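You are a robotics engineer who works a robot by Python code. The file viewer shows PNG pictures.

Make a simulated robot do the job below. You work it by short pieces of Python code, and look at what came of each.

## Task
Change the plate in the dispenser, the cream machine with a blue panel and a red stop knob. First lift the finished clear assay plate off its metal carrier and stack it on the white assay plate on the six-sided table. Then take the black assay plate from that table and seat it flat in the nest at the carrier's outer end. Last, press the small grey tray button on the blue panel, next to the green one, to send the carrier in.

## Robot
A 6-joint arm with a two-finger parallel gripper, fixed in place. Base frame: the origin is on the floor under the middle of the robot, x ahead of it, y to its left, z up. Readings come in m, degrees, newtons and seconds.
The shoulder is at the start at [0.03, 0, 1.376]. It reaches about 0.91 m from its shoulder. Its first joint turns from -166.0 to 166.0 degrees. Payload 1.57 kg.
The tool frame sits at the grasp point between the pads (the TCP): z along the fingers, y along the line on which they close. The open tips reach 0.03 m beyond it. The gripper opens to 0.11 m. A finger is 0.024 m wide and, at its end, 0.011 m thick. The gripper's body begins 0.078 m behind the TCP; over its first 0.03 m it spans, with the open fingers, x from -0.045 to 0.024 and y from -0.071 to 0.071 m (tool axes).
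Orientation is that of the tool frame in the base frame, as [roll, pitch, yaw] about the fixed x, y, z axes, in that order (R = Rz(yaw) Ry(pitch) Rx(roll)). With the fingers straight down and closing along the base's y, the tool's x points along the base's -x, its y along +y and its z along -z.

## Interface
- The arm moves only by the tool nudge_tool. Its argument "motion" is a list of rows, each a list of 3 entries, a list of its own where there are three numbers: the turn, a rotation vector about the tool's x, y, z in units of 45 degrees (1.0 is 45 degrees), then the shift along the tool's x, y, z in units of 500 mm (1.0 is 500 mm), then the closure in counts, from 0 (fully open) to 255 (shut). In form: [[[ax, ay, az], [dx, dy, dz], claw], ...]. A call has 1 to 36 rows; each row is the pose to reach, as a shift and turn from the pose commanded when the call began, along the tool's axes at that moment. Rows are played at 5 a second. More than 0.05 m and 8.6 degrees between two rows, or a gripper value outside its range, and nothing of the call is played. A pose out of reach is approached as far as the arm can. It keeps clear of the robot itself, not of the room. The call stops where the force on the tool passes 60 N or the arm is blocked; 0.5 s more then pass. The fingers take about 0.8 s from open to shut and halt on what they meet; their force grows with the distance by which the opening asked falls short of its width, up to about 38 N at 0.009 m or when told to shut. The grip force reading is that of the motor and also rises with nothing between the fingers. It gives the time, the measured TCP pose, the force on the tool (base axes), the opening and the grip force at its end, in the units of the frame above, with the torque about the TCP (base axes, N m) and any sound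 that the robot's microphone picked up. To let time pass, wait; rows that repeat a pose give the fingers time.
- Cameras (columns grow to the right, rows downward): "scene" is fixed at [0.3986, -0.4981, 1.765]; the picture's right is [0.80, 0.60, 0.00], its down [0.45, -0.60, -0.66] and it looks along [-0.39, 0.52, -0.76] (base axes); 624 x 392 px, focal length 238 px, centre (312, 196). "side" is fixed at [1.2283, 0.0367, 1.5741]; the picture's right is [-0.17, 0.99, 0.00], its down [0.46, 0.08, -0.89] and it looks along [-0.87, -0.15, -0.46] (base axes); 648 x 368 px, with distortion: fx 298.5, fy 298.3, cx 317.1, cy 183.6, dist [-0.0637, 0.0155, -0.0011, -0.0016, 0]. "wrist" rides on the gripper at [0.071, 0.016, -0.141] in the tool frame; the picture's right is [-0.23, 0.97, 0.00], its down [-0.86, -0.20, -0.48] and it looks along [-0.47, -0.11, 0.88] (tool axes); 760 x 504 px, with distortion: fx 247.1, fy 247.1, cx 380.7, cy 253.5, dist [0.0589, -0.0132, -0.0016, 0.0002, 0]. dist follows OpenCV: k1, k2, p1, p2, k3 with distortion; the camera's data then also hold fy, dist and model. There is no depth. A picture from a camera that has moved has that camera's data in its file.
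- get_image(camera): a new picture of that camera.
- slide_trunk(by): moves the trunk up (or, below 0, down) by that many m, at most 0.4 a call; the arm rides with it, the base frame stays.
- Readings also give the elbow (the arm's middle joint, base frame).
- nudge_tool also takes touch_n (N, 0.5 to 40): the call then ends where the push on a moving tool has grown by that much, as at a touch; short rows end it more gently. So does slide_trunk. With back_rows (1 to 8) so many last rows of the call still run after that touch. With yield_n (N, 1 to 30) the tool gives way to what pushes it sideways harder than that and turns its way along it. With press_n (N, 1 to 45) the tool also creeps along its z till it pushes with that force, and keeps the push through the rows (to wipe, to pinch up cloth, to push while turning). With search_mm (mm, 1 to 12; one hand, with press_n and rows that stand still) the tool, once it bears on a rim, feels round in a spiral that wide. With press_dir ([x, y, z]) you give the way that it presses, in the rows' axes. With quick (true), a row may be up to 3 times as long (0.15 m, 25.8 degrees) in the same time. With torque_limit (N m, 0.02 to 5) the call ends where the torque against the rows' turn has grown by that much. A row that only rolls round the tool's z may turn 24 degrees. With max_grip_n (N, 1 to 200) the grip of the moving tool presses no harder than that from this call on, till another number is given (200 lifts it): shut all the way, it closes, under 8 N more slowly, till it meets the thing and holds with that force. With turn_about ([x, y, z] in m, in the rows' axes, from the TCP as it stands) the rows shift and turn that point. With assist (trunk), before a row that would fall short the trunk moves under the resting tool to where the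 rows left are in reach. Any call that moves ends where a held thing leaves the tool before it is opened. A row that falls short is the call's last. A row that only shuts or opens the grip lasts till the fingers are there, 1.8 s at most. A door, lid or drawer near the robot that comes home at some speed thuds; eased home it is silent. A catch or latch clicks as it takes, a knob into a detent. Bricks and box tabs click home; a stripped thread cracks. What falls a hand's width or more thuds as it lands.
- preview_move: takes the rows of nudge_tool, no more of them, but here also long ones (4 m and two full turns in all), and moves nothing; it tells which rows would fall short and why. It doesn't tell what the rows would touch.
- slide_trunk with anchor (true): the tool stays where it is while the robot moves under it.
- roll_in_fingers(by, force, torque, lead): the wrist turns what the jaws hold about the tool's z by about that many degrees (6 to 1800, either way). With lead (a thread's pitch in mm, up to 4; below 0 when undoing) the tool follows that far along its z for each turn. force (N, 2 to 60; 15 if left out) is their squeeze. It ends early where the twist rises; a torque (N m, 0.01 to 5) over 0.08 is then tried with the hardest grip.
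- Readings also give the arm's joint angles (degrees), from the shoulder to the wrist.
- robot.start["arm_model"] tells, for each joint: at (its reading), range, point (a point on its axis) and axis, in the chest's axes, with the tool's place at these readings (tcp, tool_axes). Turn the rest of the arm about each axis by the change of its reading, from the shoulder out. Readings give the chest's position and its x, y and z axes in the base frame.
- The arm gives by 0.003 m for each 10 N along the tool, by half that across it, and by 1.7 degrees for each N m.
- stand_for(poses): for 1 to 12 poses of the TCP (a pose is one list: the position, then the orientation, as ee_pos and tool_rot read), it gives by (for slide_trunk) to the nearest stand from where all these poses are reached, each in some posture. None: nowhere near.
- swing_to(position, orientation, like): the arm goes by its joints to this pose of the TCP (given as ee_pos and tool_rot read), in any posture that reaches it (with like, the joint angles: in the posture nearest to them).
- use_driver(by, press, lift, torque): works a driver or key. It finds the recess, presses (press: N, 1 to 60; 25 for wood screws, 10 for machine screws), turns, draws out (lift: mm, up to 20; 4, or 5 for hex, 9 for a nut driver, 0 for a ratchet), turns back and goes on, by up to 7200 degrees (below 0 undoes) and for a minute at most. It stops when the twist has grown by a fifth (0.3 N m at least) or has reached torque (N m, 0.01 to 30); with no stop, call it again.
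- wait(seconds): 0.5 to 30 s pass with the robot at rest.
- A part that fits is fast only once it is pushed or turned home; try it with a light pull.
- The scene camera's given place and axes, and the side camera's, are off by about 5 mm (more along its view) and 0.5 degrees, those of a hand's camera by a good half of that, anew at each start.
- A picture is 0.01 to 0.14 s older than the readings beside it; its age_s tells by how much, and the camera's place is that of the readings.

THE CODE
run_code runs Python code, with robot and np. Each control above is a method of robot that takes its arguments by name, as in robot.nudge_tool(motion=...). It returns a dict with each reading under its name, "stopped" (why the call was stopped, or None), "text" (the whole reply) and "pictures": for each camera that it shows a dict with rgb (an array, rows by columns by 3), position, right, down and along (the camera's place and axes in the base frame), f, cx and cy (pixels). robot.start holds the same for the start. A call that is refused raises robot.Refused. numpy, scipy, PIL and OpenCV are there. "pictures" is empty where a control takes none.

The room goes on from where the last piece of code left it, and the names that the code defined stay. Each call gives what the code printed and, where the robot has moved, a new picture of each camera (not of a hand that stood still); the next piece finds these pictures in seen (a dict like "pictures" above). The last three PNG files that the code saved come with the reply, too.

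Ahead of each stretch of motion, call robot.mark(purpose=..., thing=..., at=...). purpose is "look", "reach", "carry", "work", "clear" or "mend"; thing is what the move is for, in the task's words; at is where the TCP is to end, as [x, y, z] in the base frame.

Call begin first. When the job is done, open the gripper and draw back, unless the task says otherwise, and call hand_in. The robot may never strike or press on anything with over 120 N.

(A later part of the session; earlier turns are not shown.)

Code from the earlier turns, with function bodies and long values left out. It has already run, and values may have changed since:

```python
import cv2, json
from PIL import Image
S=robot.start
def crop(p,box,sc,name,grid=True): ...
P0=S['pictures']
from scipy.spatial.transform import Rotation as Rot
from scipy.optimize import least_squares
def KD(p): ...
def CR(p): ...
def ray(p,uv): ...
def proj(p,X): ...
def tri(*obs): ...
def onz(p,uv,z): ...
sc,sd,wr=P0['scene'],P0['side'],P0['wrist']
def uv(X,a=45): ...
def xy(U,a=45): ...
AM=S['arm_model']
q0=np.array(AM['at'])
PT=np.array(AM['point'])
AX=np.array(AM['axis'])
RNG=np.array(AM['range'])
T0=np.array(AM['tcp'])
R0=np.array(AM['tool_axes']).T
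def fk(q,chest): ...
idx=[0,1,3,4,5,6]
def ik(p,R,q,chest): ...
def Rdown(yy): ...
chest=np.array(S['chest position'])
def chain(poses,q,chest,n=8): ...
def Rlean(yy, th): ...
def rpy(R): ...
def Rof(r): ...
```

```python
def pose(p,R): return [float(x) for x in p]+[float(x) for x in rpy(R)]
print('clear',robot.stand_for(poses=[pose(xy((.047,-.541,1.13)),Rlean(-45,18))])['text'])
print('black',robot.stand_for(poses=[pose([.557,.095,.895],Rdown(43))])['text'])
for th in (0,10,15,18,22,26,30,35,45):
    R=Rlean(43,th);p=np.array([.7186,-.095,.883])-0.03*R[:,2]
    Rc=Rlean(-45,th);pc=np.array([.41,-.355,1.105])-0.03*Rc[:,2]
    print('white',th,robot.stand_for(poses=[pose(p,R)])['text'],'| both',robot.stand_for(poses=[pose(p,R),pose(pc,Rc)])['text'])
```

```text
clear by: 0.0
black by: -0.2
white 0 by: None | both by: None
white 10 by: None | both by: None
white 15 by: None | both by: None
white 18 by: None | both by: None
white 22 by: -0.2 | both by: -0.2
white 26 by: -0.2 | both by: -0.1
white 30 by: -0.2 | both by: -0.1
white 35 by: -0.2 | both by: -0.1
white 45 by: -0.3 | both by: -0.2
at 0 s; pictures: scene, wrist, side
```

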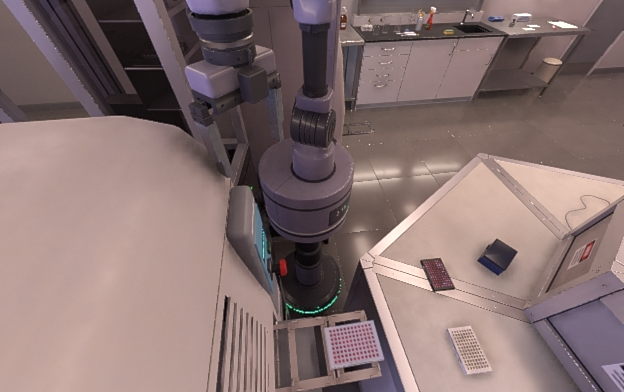

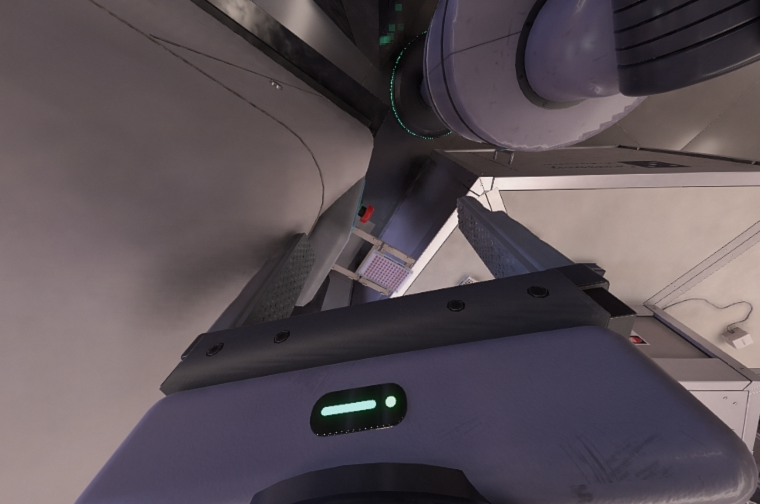

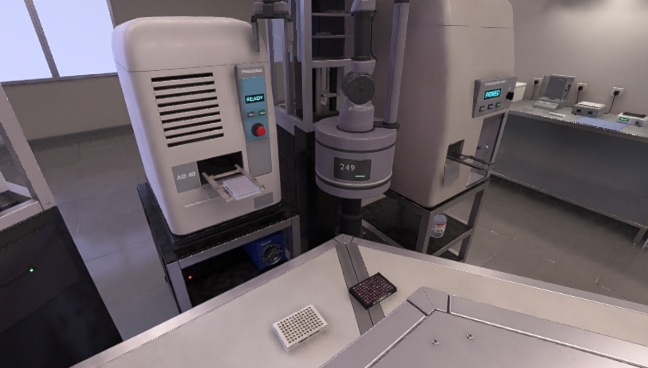

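```python
from scipy.interpolate import PchipInterpolator, CubicSpline
class St: pass
st=St();st.p=np.array(S['ee_pos']);st.R=Rof(S);st.claw=0;st.r=S
def rows_for(poses,claws=None,base=None):
    p0,Rb=base if base else (st.p,st.R);out=[]
    for i,(p,R) in enumerate(poses):
        rv=Rot.from_matrix(Rb.T@R).as_rotvec(degrees=True)/45
        d=Rb.T@(np.array(p)-p0)/.5
        c=st.claw if claws is None else (claws if np.isscalar(claws) else claws[i])
        out.append([[float(x) for x in rv],[float(x) for x in d],int(round(c))])
    return out
def steps(poses):
    ps=[(st.p,st.R)]+list(poses)
    return max(np.linalg.norm(np.array(b[0])-a[0]) for a,b in zip(ps,ps[1:])),max(np.degrees(Rot.from_matrix(a[1].T@b[1]).magnitude()) for a,b in zip(ps,ps[1:]))
def show(r):
    print({k:r[k] for k in('clock','stopped','ee_pos','tool_rot','contact_force','wrist_torque','finger_gap','gripper_force','joint angles','chest position') if k in r})
    print('  meas-cmd mm',np.round((np.array(r['ee_pos'])-st.p)*1000,1),'deg',np.round(Rot.from_matrix(Rof(r)@st.R.T).as_rotvec(degrees=True),2), {k:v for k,v in r.items() if k not in S and k!='pictures'})
def play(poses,claws=None,**kw):
    rows=rows_for(poses,claws)
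    r=robot.nudge_tool(motion=rows,**kw)
    if r['stopped']: st.p=np.array(r['ee_pos']);st.R=Rof(r)
    else: st.p=np.array(poses[-1][0],float);st.R=poses[-1][1]
    st.claw=rows[-1][2];st.r=r;show(r);return r
def ease(n,a=.25):
    t=np.linspace(0,1,2001);v=np.minimum(1,np.minimum(t,1-t)/a);s=np.cumsum(v);s=(s-s[0])/(s[-1]-s[0])
    return np.interp(np.linspace(0,1,n+1)[1:],t,s)
def line(p,R,n,a=.3):
    rv=Rot.from_matrix(R@st.R.T).as_rotvec()
    return [(st.p+(np.array(p)-st.p)*s,Rot.from_rotvec(rv*s).as_matrix()@st.R) for s in ease(n,a)]
def bez(C,s):
    C=[np.array(c,float) for c in C]
    while len(C)>1: C=[a+(b-a)*s for a,b in zip(C,C[1:])]
    return C[0]
def ramp(s,a,b,e=.25):
    t=np.linspace(0,1,2001);v=np.minimum(1,np.minimum(t,1-t)/e);c=np.cumsum(v);c=(c-c[0])/(c[-1]-c[0])
    return float(np.interp((s-a)/(b-a),t,c))
TH=23
U0=uv(st.p);n=24
C=[U0,U0+[.16,0,0],(.05,-.45,1.48),(.05,-.541,1.405)]
path=[(xy(bez(C,s)),Rlean(90-135*ramp(t,.14,1,.2),TH*ramp(t,.3,1))) for s,t in zip(ease(n),np.linspace(0,1,n+1)[1:])]
print(steps(path))
G=np.array([[x,y,z] for x in(-.012,.012) for y in(-.068,.068) for z in(.03,)]+[[x,y,z] for x in(-.045,.03) for y in(-.075,.075) for z in(-.078,-.13)]+[[.1,.016,-.15]])
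for p,R in [(st.p,st.R)]+path[::2]:
    W=np.array([uv(p+R@g) for g in G]);print(uv(p),'min u',W[np.argmin(W[:,0])])
print(robot.preview_move(motion=rows_for(path))['text'])
```

```text
(np.float64(0.020964068986297185), np.float64(8.376831264301982))
[-0.127  -0.2991  1.5351] min u [-0.2012 -0.3307  1.6132]
[-0.1248 -0.2991  1.5351] min u [-0.199  -0.3309  1.6131]
[-0.1077 -0.2999  1.5348] min u [-0.1819 -0.3317  1.6128]
[-0.0769 -0.3049  1.5329] min u [-0.1525 -0.3332  1.6109]
[-0.04   -0.3192  1.5273] min u [-0.1196 -0.3333  1.6053]
[-0.0099 -0.3417  1.518 ] min u [-0.0907 -0.3316  1.6476]
[ 0.0127 -0.3701  1.5055] min u [-0.0627 -0.4099  1.5858]
[ 0.0289 -0.4028  1.4901] min u [-0.0532 -0.4148  1.5728]
[ 0.0397 -0.4379  1.472 ] min u [-0.0395 -0.4219  1.5569]
[ 0.0461 -0.4739  1.4516] min u [-0.0212 -0.4327  1.5382]
[ 0.0491 -0.5074  1.4301] min u [ 0.0012 -0.4466  1.5181]
[ 0.0499 -0.5294  1.4142] min u [ 0.0177 -0.4656  1.3905]
[ 0.05   -0.5397  1.406 ] min u [ 0.0262 -0.4721  1.383 ]
every row is in reach
at 0 s; pictures: scene, wrist, side
```

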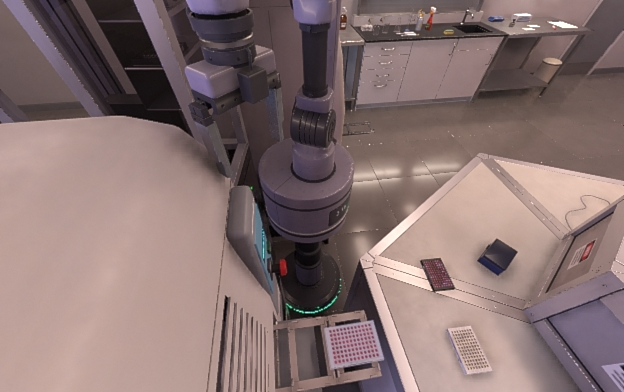

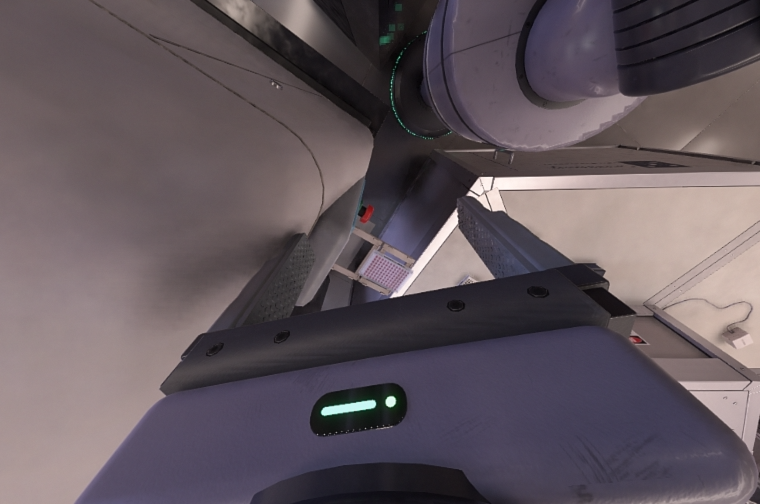

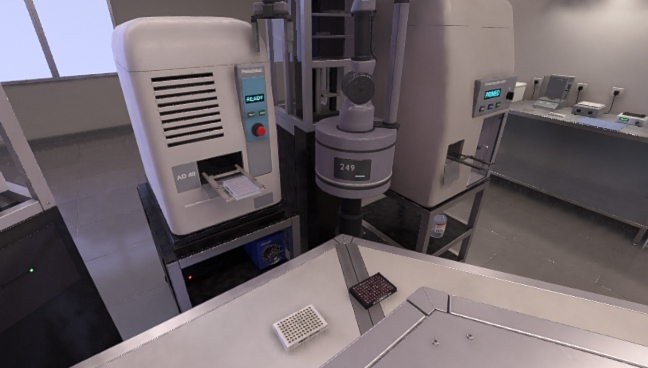

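```python
robot.mark(purpose='reach',thing='clear assay plate',at=[float(x) for x in xy((.05,-.541,1.135))])
r=play(path)
```

```text
{'clock': 5.2, 'stopped': None, 'ee_pos': [0.4174, -0.3479, 1.4028], 'tool_rot': [179.8, 23.1, 45.0], 'contact_force': [-0.1, -0.1, 0.6], 'wrist_torque': [0.02, 0.0, 0.01], 'finger_gap': 0.1101, 'gripper_force': 0.1, 'joint angles': [31.6, 32.5, 0.0, 67.5, -54.9, 103.6, 73.7], 'chest position': [0.0001, -0.0005, 1.3753]}
  meas-cmd mm [-0.5 -0.7 -2.2] deg [-0.2  -0.06  0.08] {"joints allow a turn about the tool's z of": [100.0, -240.0]}
at 5 s; pictures: scene, wrist, side
```

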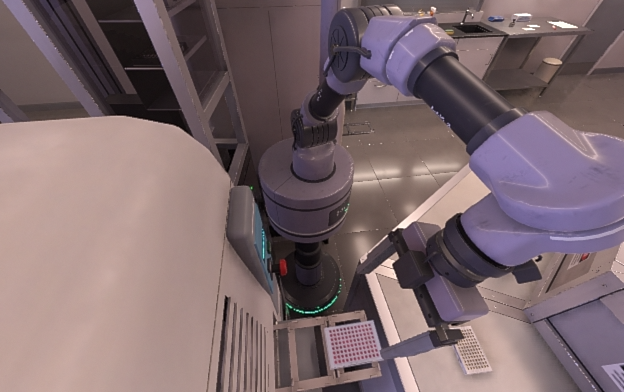

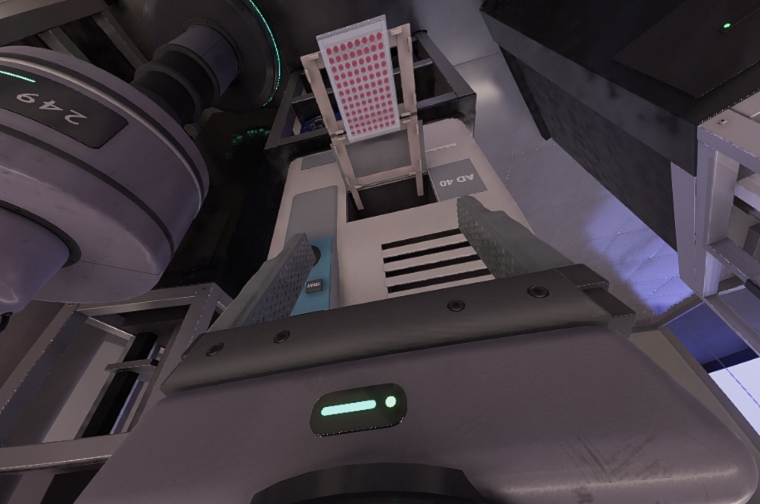

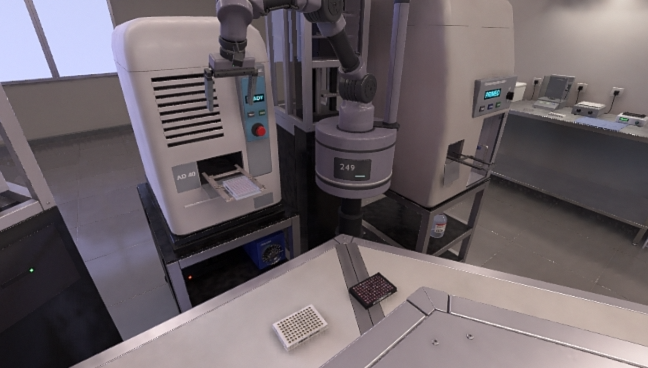

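```python
V={}
def keep(name,p=None):
    p=dict(p if p is not None else robot.get_image(camera='wrist')['pictures']['wrist'])
    p['tp']=np.array(st.r['ee_pos']);p['tR']=Rof(st.r);V[name]=p;return p
V['start']=dict(wr,tp=np.array(S['ee_pos']),tR=Rof(S))
keep('high',seen['wrist']);P1=seen
r=robot.slide_trunk(by=-0.2);st.p=st.p+[0,0,-.2];st.r=r;show(r)
w=keep('hover1')
crop(w,(240,40,500,280),4,'a.png');crop(V['high'],(280,0,450,220),5,'b.png')
```

```text
{'clock': 8.1, 'stopped': None, 'ee_pos': [0.4189, -0.3466, 1.2037], 'tool_rot': [179.8, 23.1, 45.1], 'contact_force': [0.5, 0.4, 0.0], 'wrist_torque': [-0.01, -0.02, -0.02], 'finger_gap': 0.1101, 'gripper_force': 0.0, 'joint angles': [31.6, 32.4, 0.0, 67.3, -55.0, 103.9, 73.5], 'chest position': [0.0008, 0.0007, 1.1759]}
  meas-cmd mm [ 1.   0.6 -1.3] deg [-0.2  -0.06  0.18] {}
at 8 s; pictures: scene, wrist, side, a.png, b.png
```

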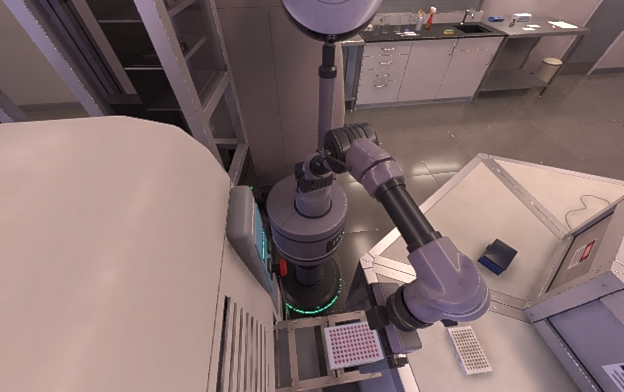

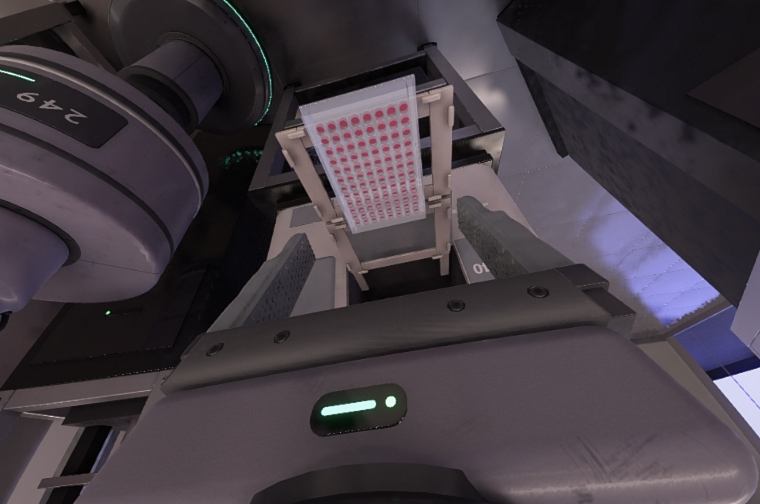

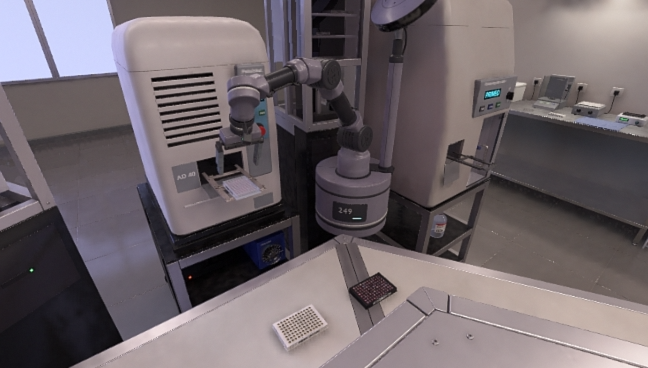

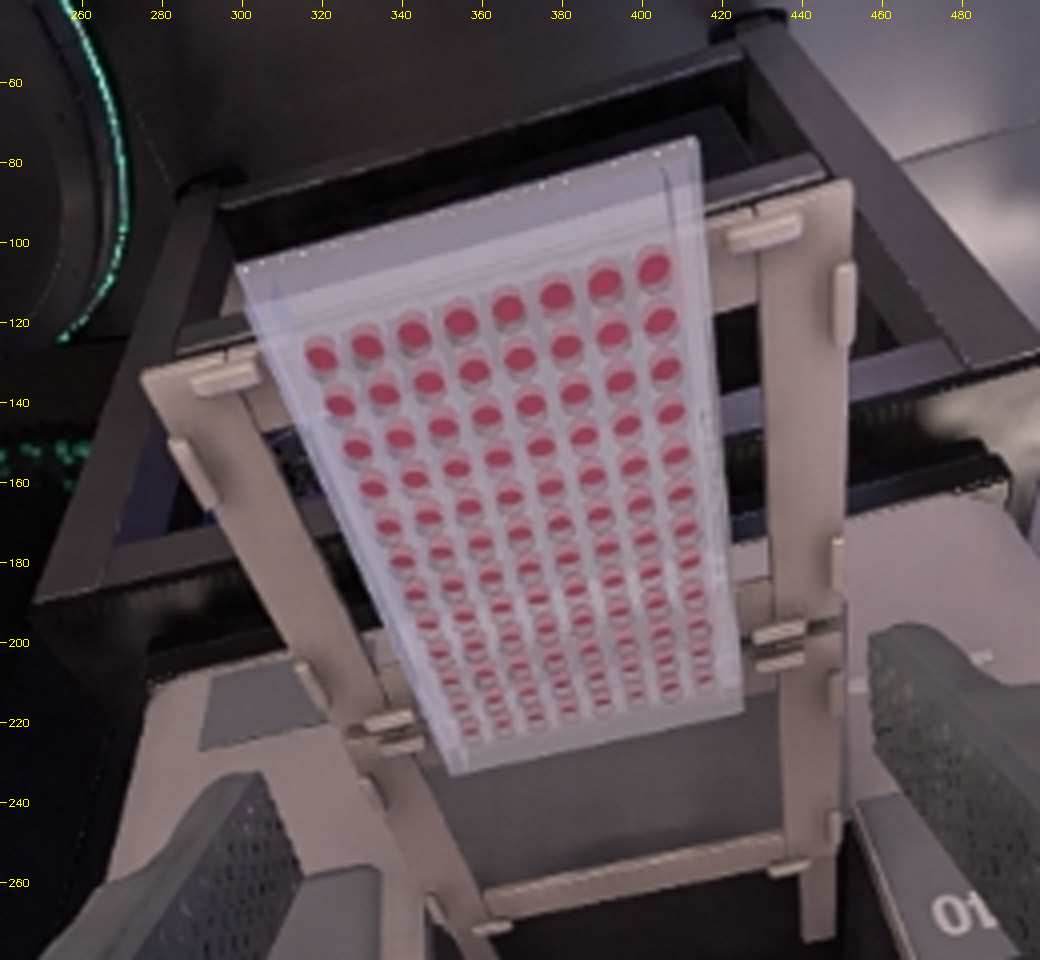

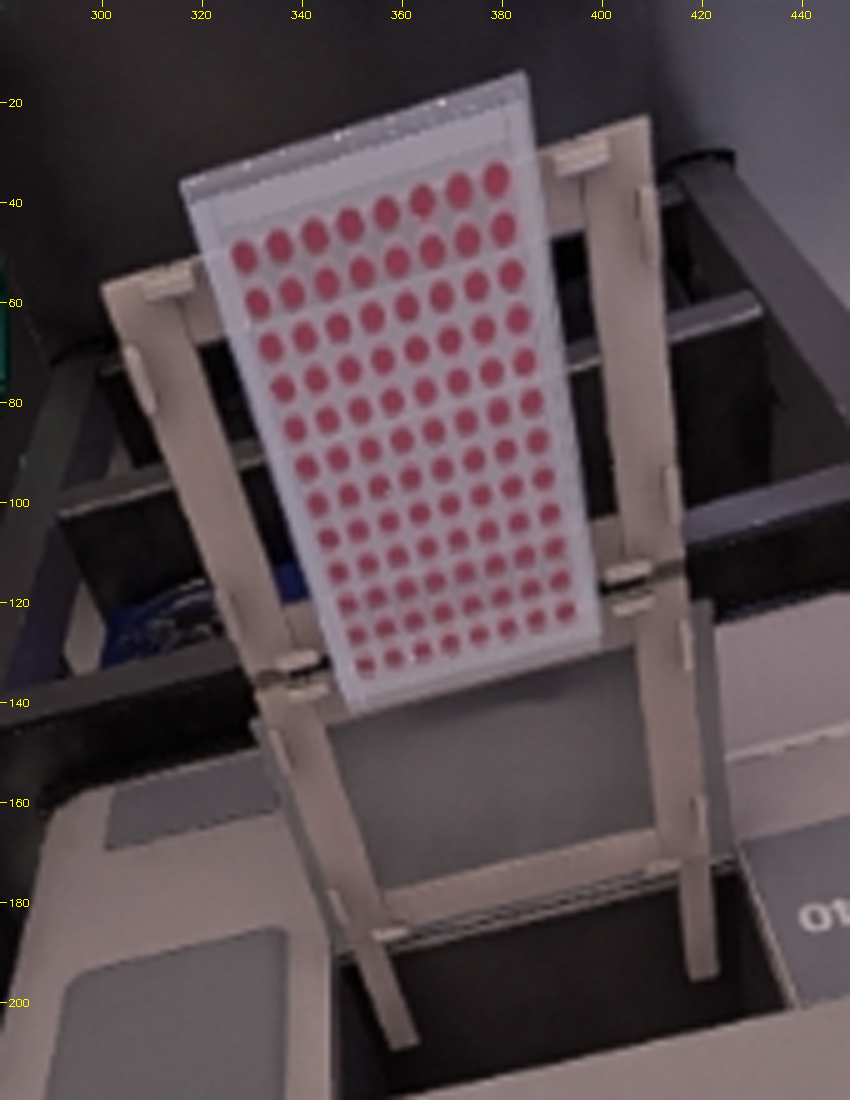

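```python
def rect(p,c,ang,z,W=.09,H=.09,res=.0002,name=None,grid=True):
    # picture right = axis ang, up = axis ang+90
    a=np.radians(ang);e1=np.array([np.cos(a),np.sin(a),0]);e2=np.array([-np.sin(a),np.cos(a),0])
    xs=np.arange(-W,W,res);ys=np.arange(H,-H,-res)
    X=np.array([c[0],c[1],z])+xs[None,:,None]*e1+ys[:,None,None]*e2
    m=fproj(p,X.reshape(-1,3)).reshape(len(ys),len(xs),2).astype(np.float32)
    im=cv2.remap(np.array(p['rgb']),m[...,0],m[...,1],cv2.INTER_CUBIC)
    if grid:
        for k in range(-30,31):
            x=int(round((k*.01+W)/res));y=int(round((H-k*.01)/res))
            cv2.line(im,(x,0),(x,8),(255,255,0),1);cv2.putText(im,str(k*10),(x-10,20),0,.35,(255,255,0),1)
            cv2.line(im,(0,y),(8,y),(255,255,0),1);cv2.putText(im,str(k*10),(10,y+4),0,.35,(255,255,0),1)
    if name: Image.fromarray(im).save(name)
    return im
def fproj(p,X):
    K,D=KD(p);c=(np.atleast_2d(X)-p['position'])@CR(p);x=c[:,0]/c[:,2];y=c[:,1]/c[:,2];r2=x*x+y*y
    k=1+D[0]*r2+D[1]*r2**2+D[4]*r2**3
    return np.c_[K[0,0]*(x*k+2*D[2]*x*y+D[3]*(r2+2*x*x))+K[0,2],K[1,1]*(y*k+D[2]*(r2+2*y*y)+2*D[3]*x*y)+K[1,2]]
for k,p in V.items():
    print(k,p['tR'].T@(p['position']-p['tp']),Rot.from_matrix(p['tR'].T@CR(p)).as_rotvec(degrees=True))
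c0=(.41,-.355)
a=rect(V['high'],c0,45,1.099);b=rect(V['hover1'],c0,45,1.099);Image.fromarray(np.hstack([a,b])).save('a.png')
a=rect(V['start'],c0,45,1.099);b=rect(sc,c0,45,1.099);Image.fromarray(np.hstack([a,b])).save('b.png')
crop(V['high'],(200,180,600,340),4,'c.png')
```

```text
start [ 0.0709  0.0167 -0.1408] [-20.4529 -25.5985 100.7433]
high [ 0.0703  0.0162 -0.1415] [-20.2522 -25.7085 100.7543]
hover1 [ 0.0687  0.016  -0.1407] [-20.2383 -25.6422 100.7872]
at 8 s; pictures: a.png, b.png, c.png
```

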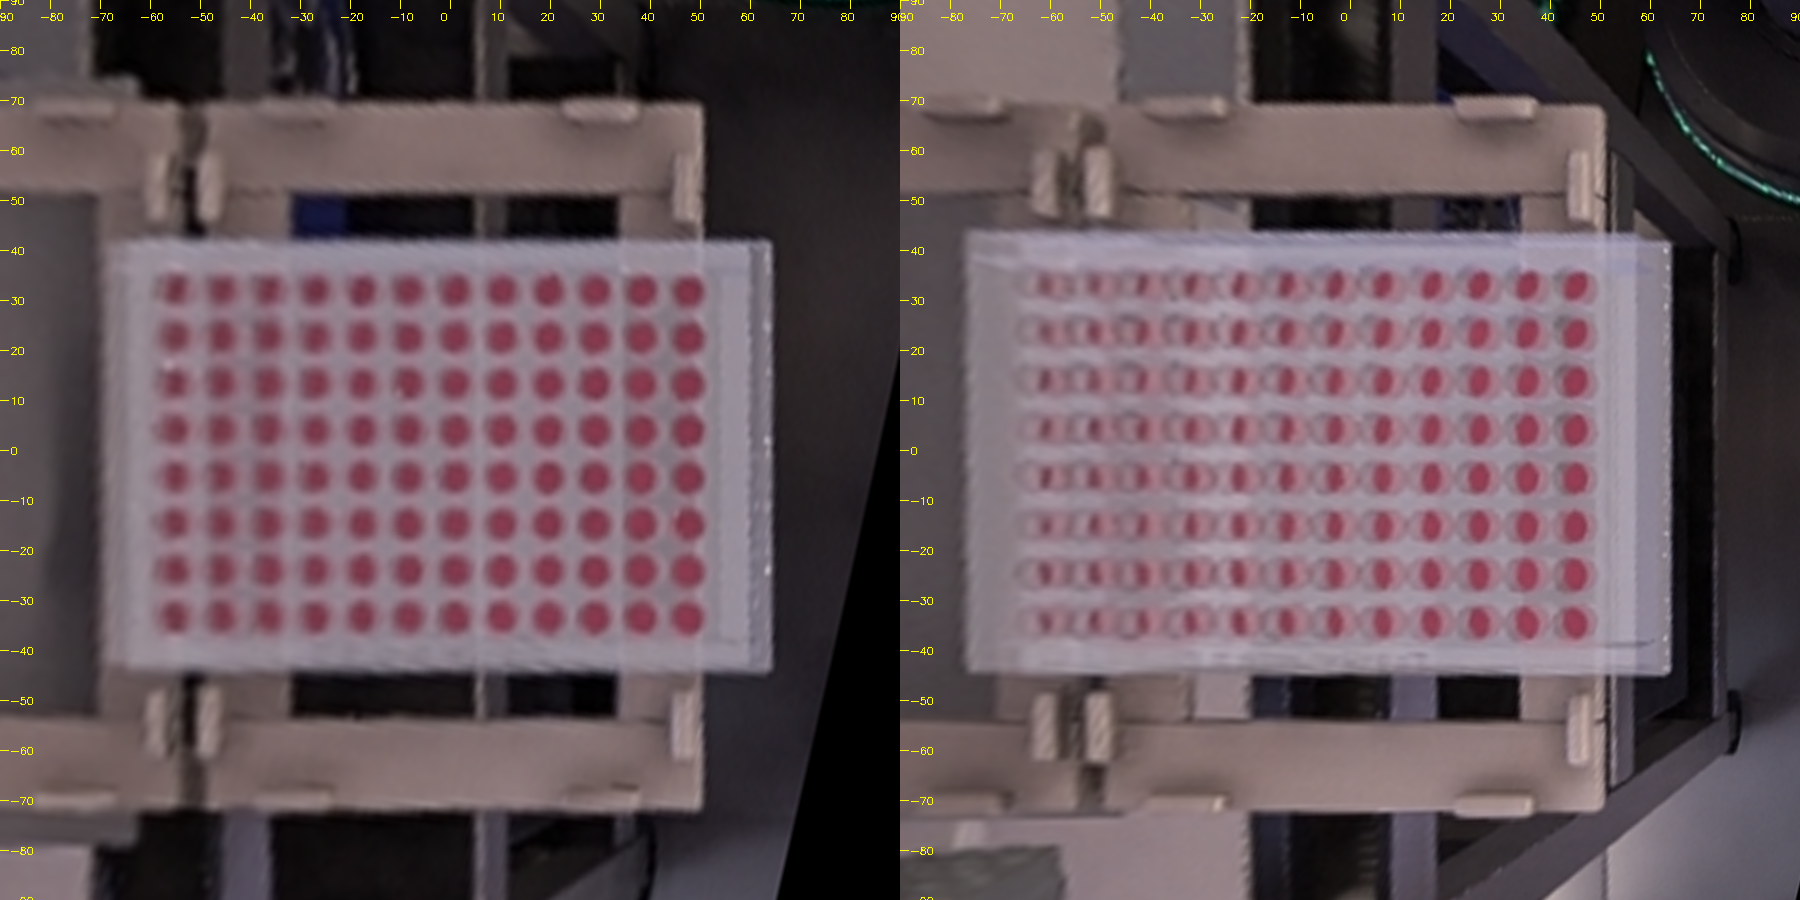

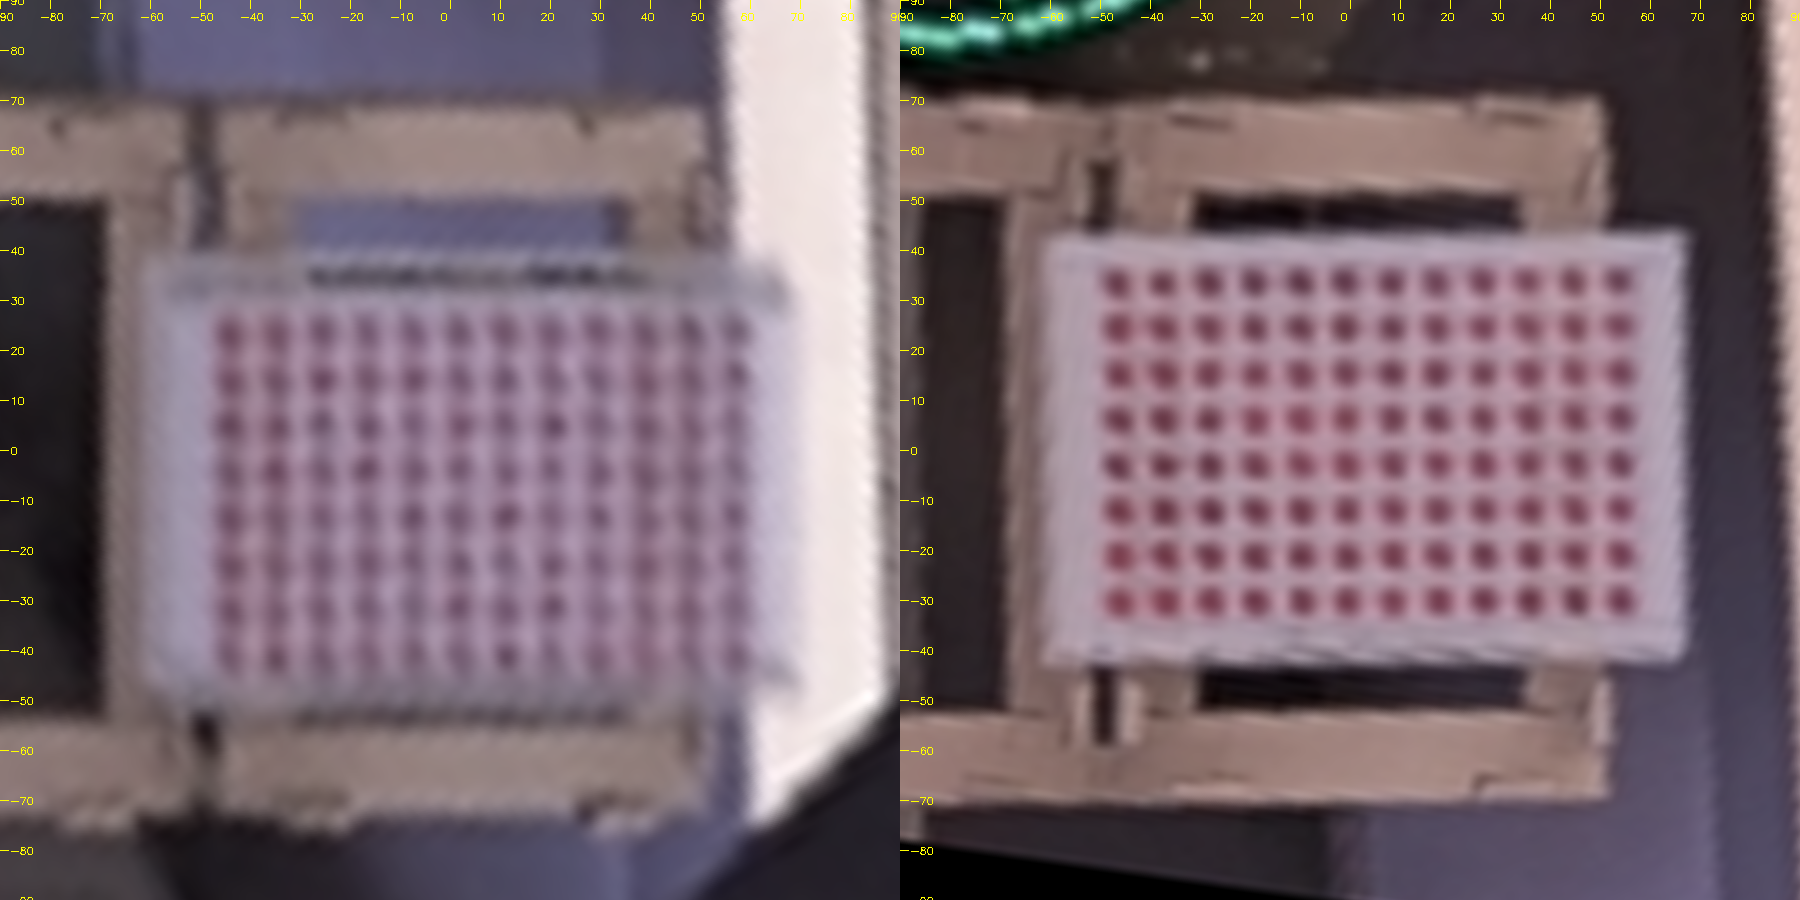

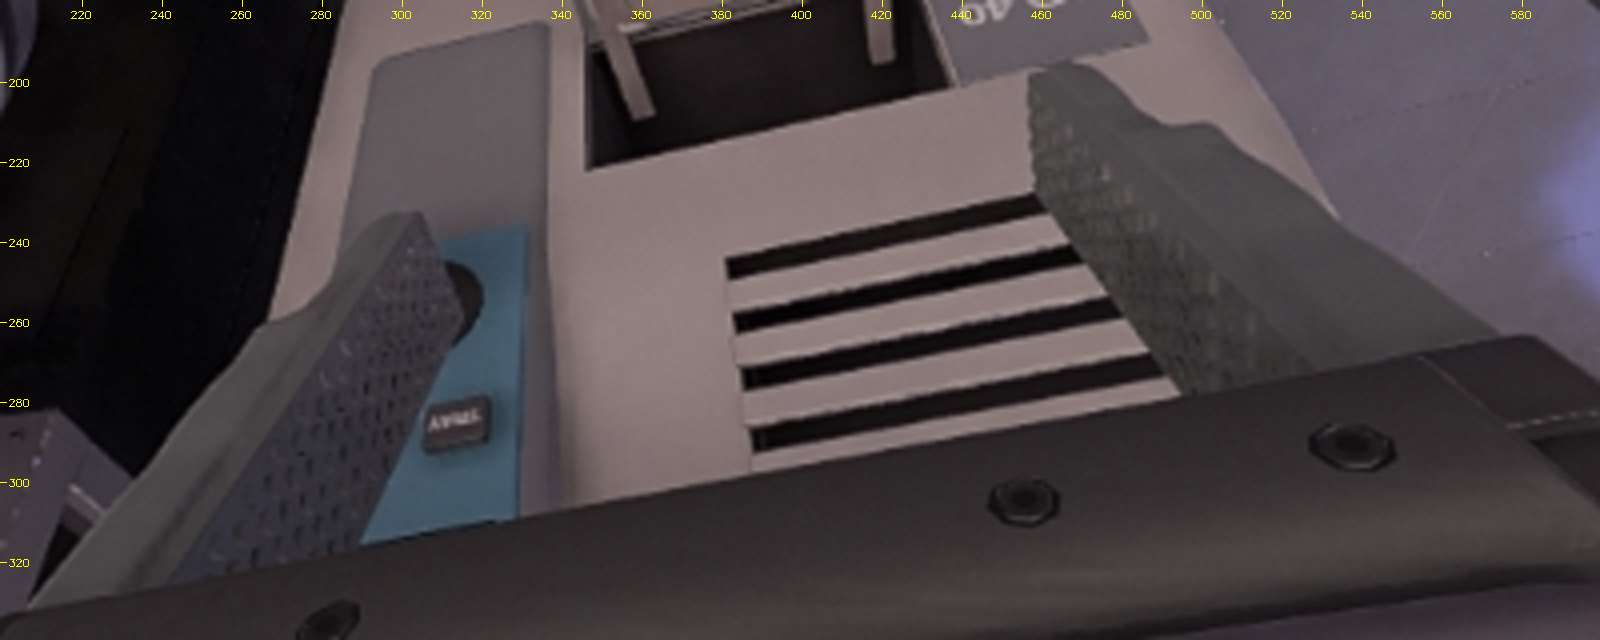

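```python
for k,p in V.items(): print(k,p['position'],p['tp'],p['along'],p['right'])
print(seen['wrist']['position'])
Rtc=Rot.from_matrix([p['tR'].T@CR(p) for p in V.values()]).mean().as_matrix();ptc=np.array([.0707,.0162,-.141])
print(Rtc.T)
def toolcam(p):
    q=dict(p);q['position']=ptc;q['right'],q['down'],q['along']=Rtc.T;return q
tc=toolcam(V['high'])
for px,y in [((304.5,232.5),-.055),((315.5,258),-.055),((457,198),.055),((458.5,226),.055),((290,314.5),-.055),((243,324),-.055),((495,278),.055),((528,270.5),.055)]:
    o,d=ray(tc,px);print(px,o+d*(y-o[1])/d[1])
print('button',[ (uv(a),b) for a,b in [tri((V['high'],(313.5,284.3)),(sd,(251,113.8))),tri((V['high'],(313.5,284.3)),(sc,(270,265.5)))]])
a=rect(V['high'],c0,45,1.1134,.075,.055,.000125);b=rect(V['hover1'],c0,45,1.1134,.075,.055,.000125);Image.fromarray(np.vstack([a,b])).save('a.png')
```

```text
start [ 0.0508 -0.2842  1.6759] [ 0.1217 -0.3013  1.5351] [ 0.4661 -0.1096 -0.8778] [0.2288 0.9735 0.    ]
high [ 0.5135 -0.274   1.5054] [ 0.4174 -0.3479  1.4028] [-0.6221 -0.4704 -0.6258] [ 0.5407 -0.8363  0.0911]
hover1 [ 0.5135 -0.2737  1.3062] [ 0.4189 -0.3466  1.2037] [-0.6206 -0.4715 -0.6265] [ 0.5421 -0.8353  0.0917]
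[ 0.5135 -0.2737  1.3062]
[[-0.2278  0.9737  0.0003]
 [-0.8554 -0.1999 -0.4779]
 [-0.4653 -0.1091  0.8784]]
(304.5, 232.5) [ 0.0118 -0.055   0.0264]
(315.5, 258) [-0.0106 -0.055   0.0269]
(457, 198) [0.0134 0.055  0.0228]
(458.5, 226) [-0.0082  0.055   0.0252]
(290, 314.5) [-0.0116 -0.055  -0.0351]
(243, 324) [ 0.0114 -0.055  -0.0651]
(495, 278) [-0.0095  0.055  -0.039 ]
(528, 270.5) [ 0.0137  0.055  -0.0675]
button [(array([-0.1286, -0.41  ,  1.2967]), [array([ 1.5, -0.2]), array([ 0.6, -0.1])]), (array([-0.1269, -0.4089,  1.2975]), [array([ 0.3, -0.1]), array([ 0. , -0.2])])]
at 8 s; pictures: a.png
```

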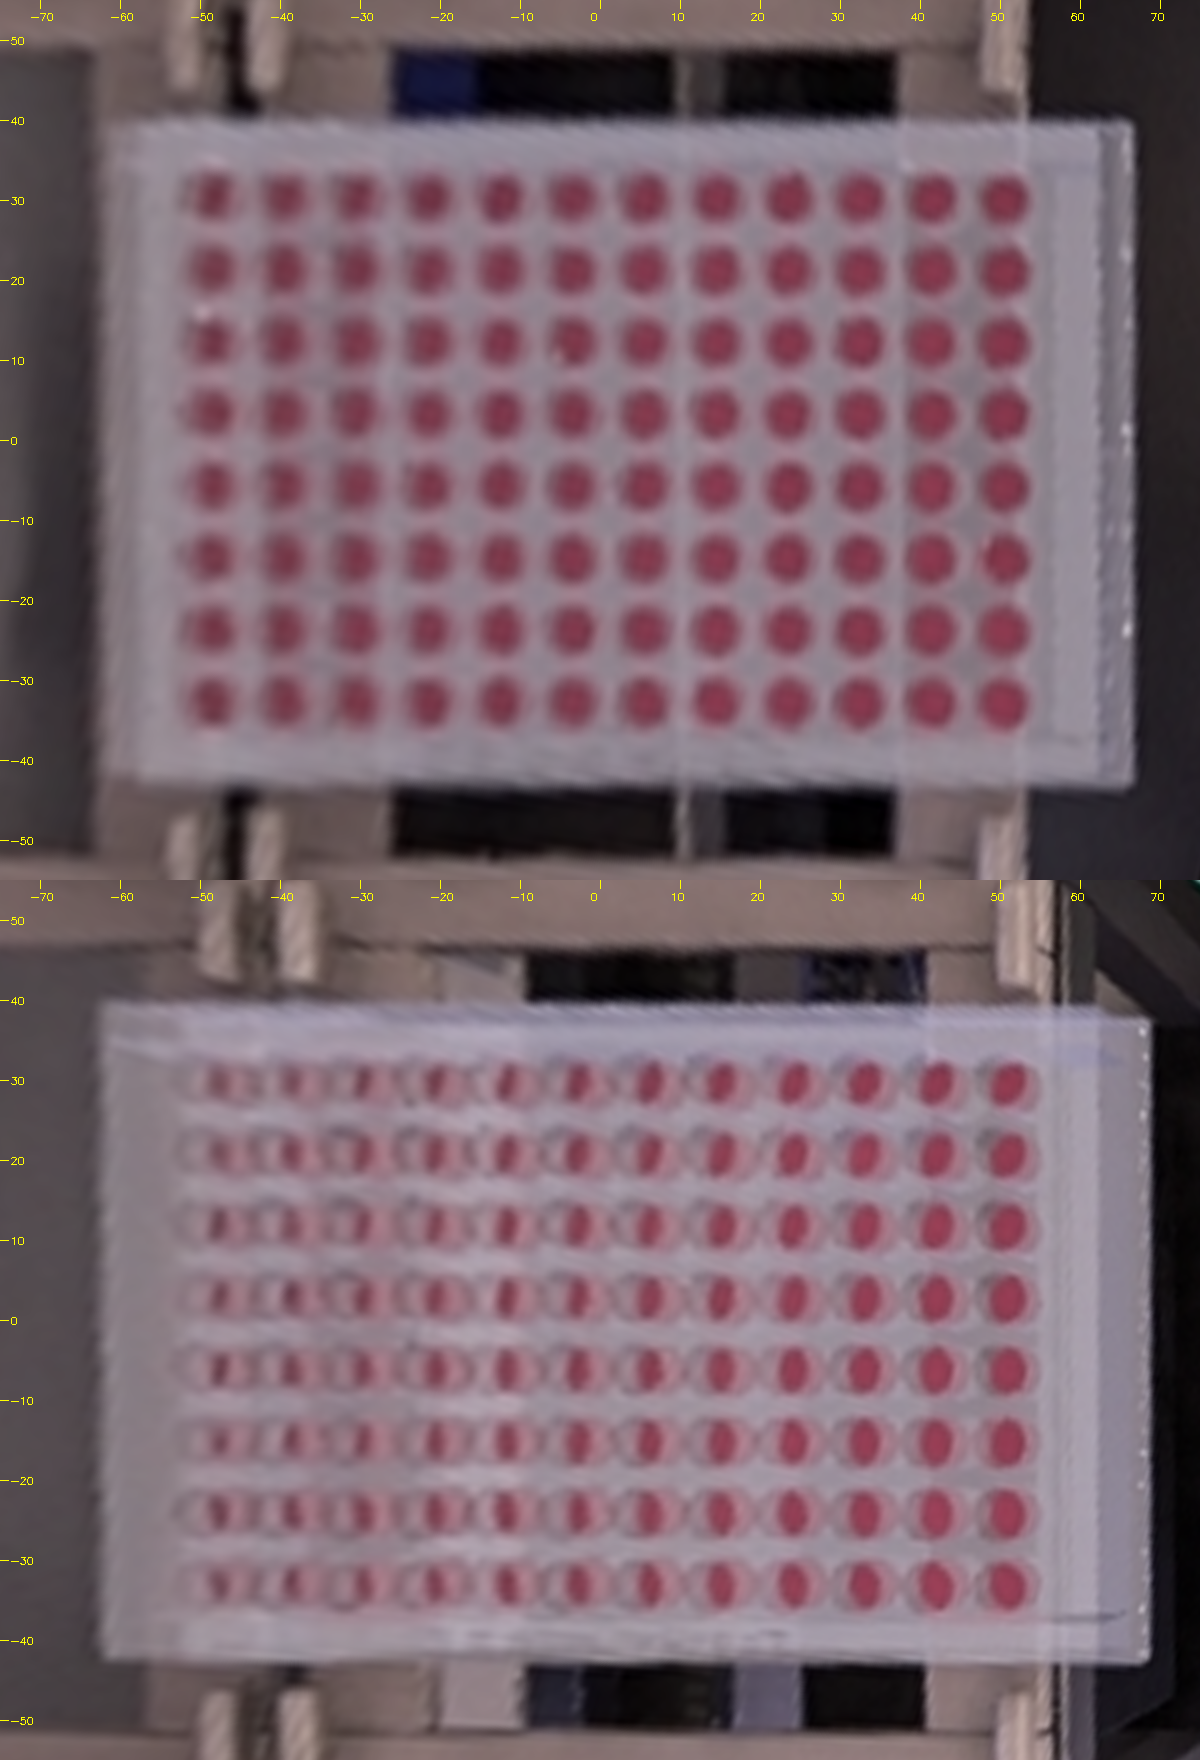

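```python
def camtcp(p):
    R=CR(p)@Rtc.T;return p['position']-R@ptc,R
pc,Rc=camtcp(V['hover1']);print(pc,pc-st.p,Rot.from_matrix(Rc@st.R.T).as_rotvec(degrees=True))
tgt=xy((.046,-.5422,1.1335))
def claw(g): return int(round(255*(1-g/.11)))
robot.mark(purpose='reach',thing='clear assay plate',at=[float(x) for x in tgt])
path=line(tgt-(pc-st.p),Rlean(-45.15,TH),8,.4)
r=play(path,np.minimum(1,np.arange(1,9)/4)*claw(.098))
w=keep('pregrip1');crop(w,(240,120,540,330),4,'a.png')
rect(w,c0,45,1.1134,.085,.075,.00015,'b.png');print(uv(camtcp(w)[0]))
```

```text
[ 0.4174 -0.3477  1.2041] [-0.0005 -0.0005 -0.0009] [-0.1495 -0.088   0.1404]
{'clock': 10.0, 'stopped': None, 'ee_pos': [0.4162, -0.3503, 1.1329], 'tool_rot': [179.9, 23.1, 45.1], 'contact_force': [-0.4, 0.0, -1.1], 'wrist_torque': [0.01, 0.02, 0.0], 'finger_gap': 0.098, 'gripper_force': 0.0, 'joint angles': [31.9, 34.6, 0.0, 76.5, -49.8, 89.9, 83.7], 'chest position': [0.0008, 0.0007, 1.1758]}
  meas-cmd mm [-0.2  0.  -1.5] deg [-0.14  0.01  0.29] {"joints allow a turn about the tool's z of": [80.0, -250.0]}
[ 0.0462 -0.5425  1.1326]
at 10 s; pictures: scene, wrist, side, a.png, b.png
```

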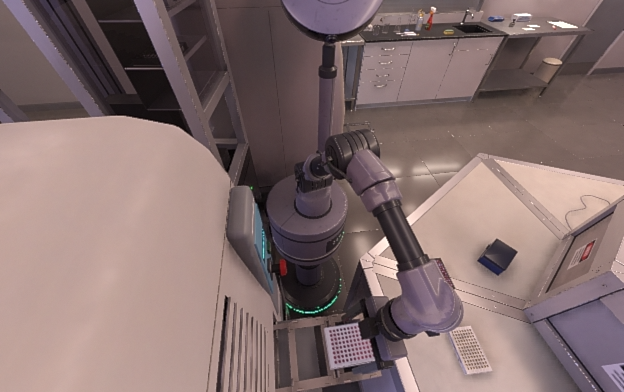

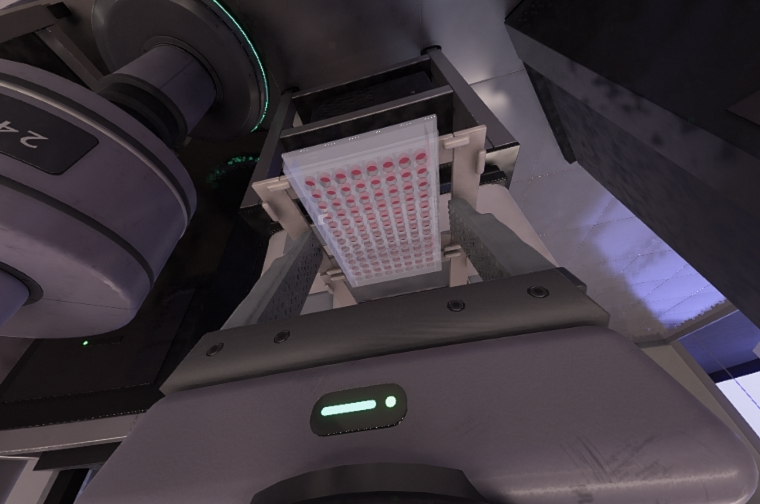

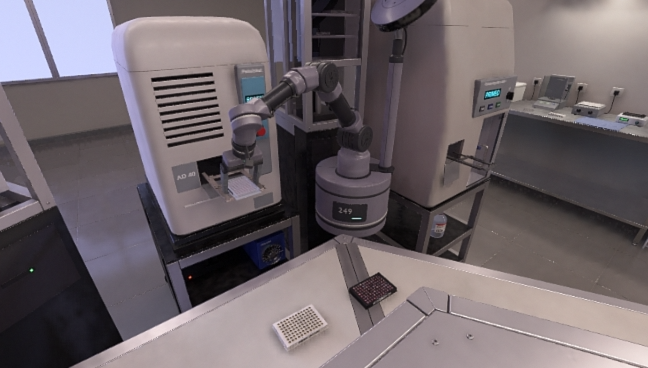

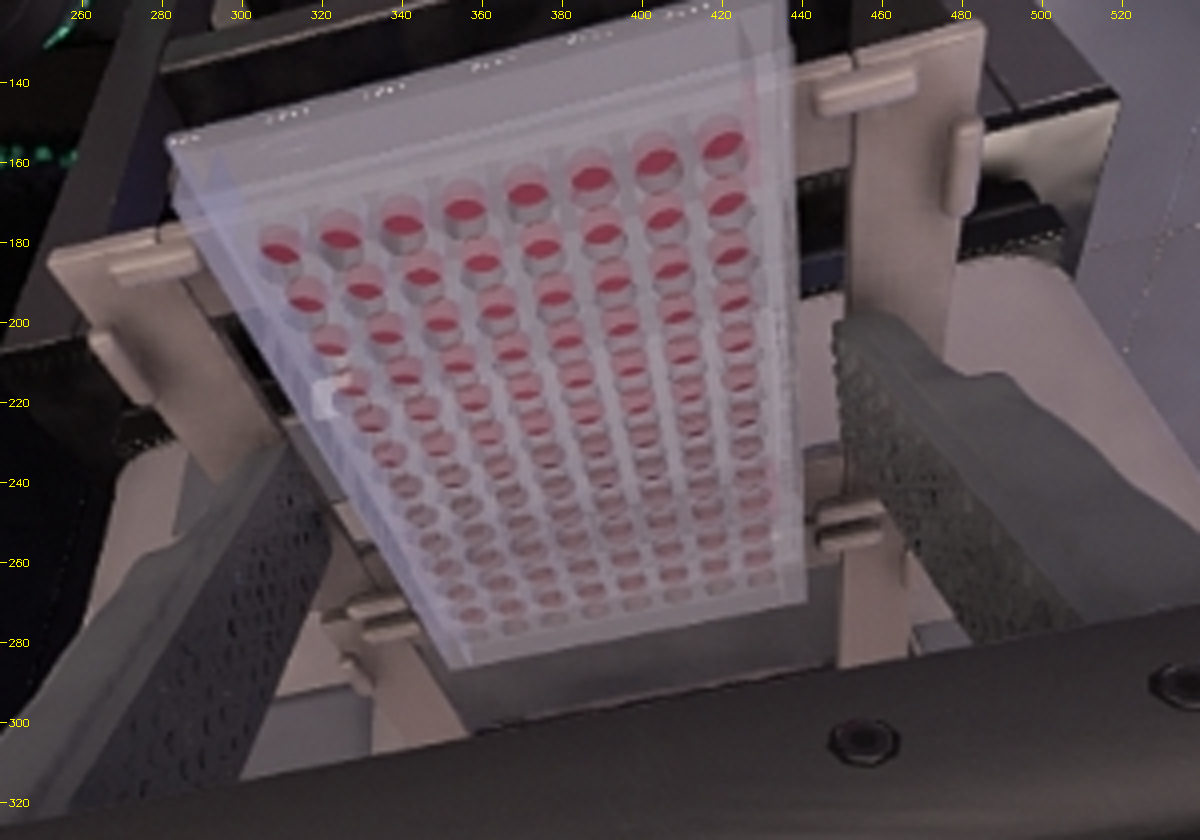

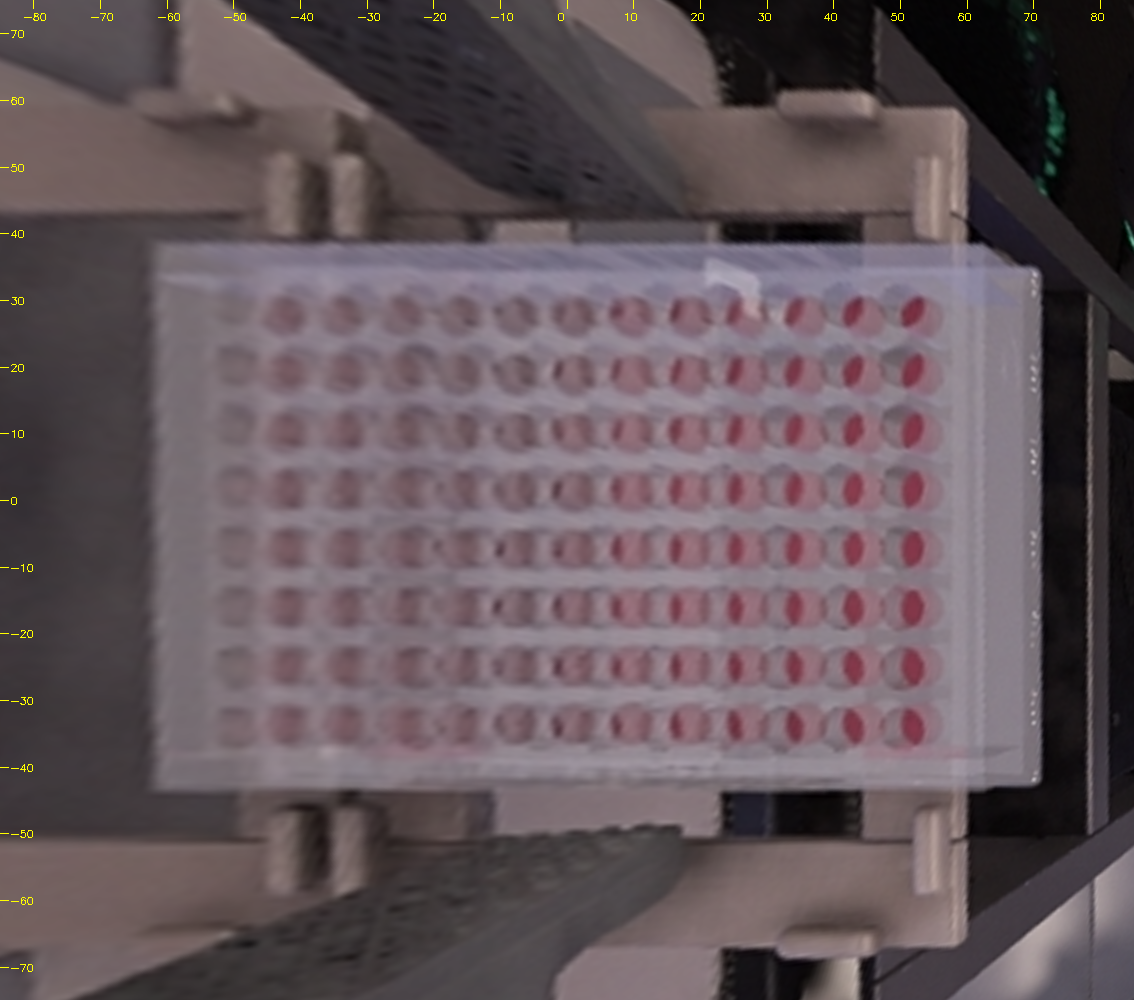

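```python
r=play([(st.p,st.R)],255,max_grip_n=25)
w=keep('grip1');crop(w,(240,100,540,310),4,'a.png')
rect(w,c0,45,1.1134,.085,.075,.00015,'b.png');print(uv(camtcp(w)[0]))
```

```text
{'clock': 11.3, 'stopped': None, 'ee_pos': [0.4167, -0.3508, 1.1326], 'tool_rot': [179.9, 23.1, 44.9], 'contact_force': [0.1, -0.4, -0.7], 'wrist_torque': [0.0, 0.0, -0.01], 'finger_gap': 0.0847, 'gripper_force': 22.3, 'joint angles': [31.9, 34.8, 0.0, 76.2, -49.8, 90.1, 83.7], 'chest position': [0.0008, 0.0007, 1.1758]}
  meas-cmd mm [ 0.3 -0.5 -1.8] deg [-0.14  0.01  0.09] {'mean force': [0.11, -0.13, -0.22], "joints allow a turn about the tool's z of": [80.0, -250.0]}
[ 0.046  -0.5425  1.1336]
at 11 s; pictures: scene, wrist, side, a.png, b.png
```

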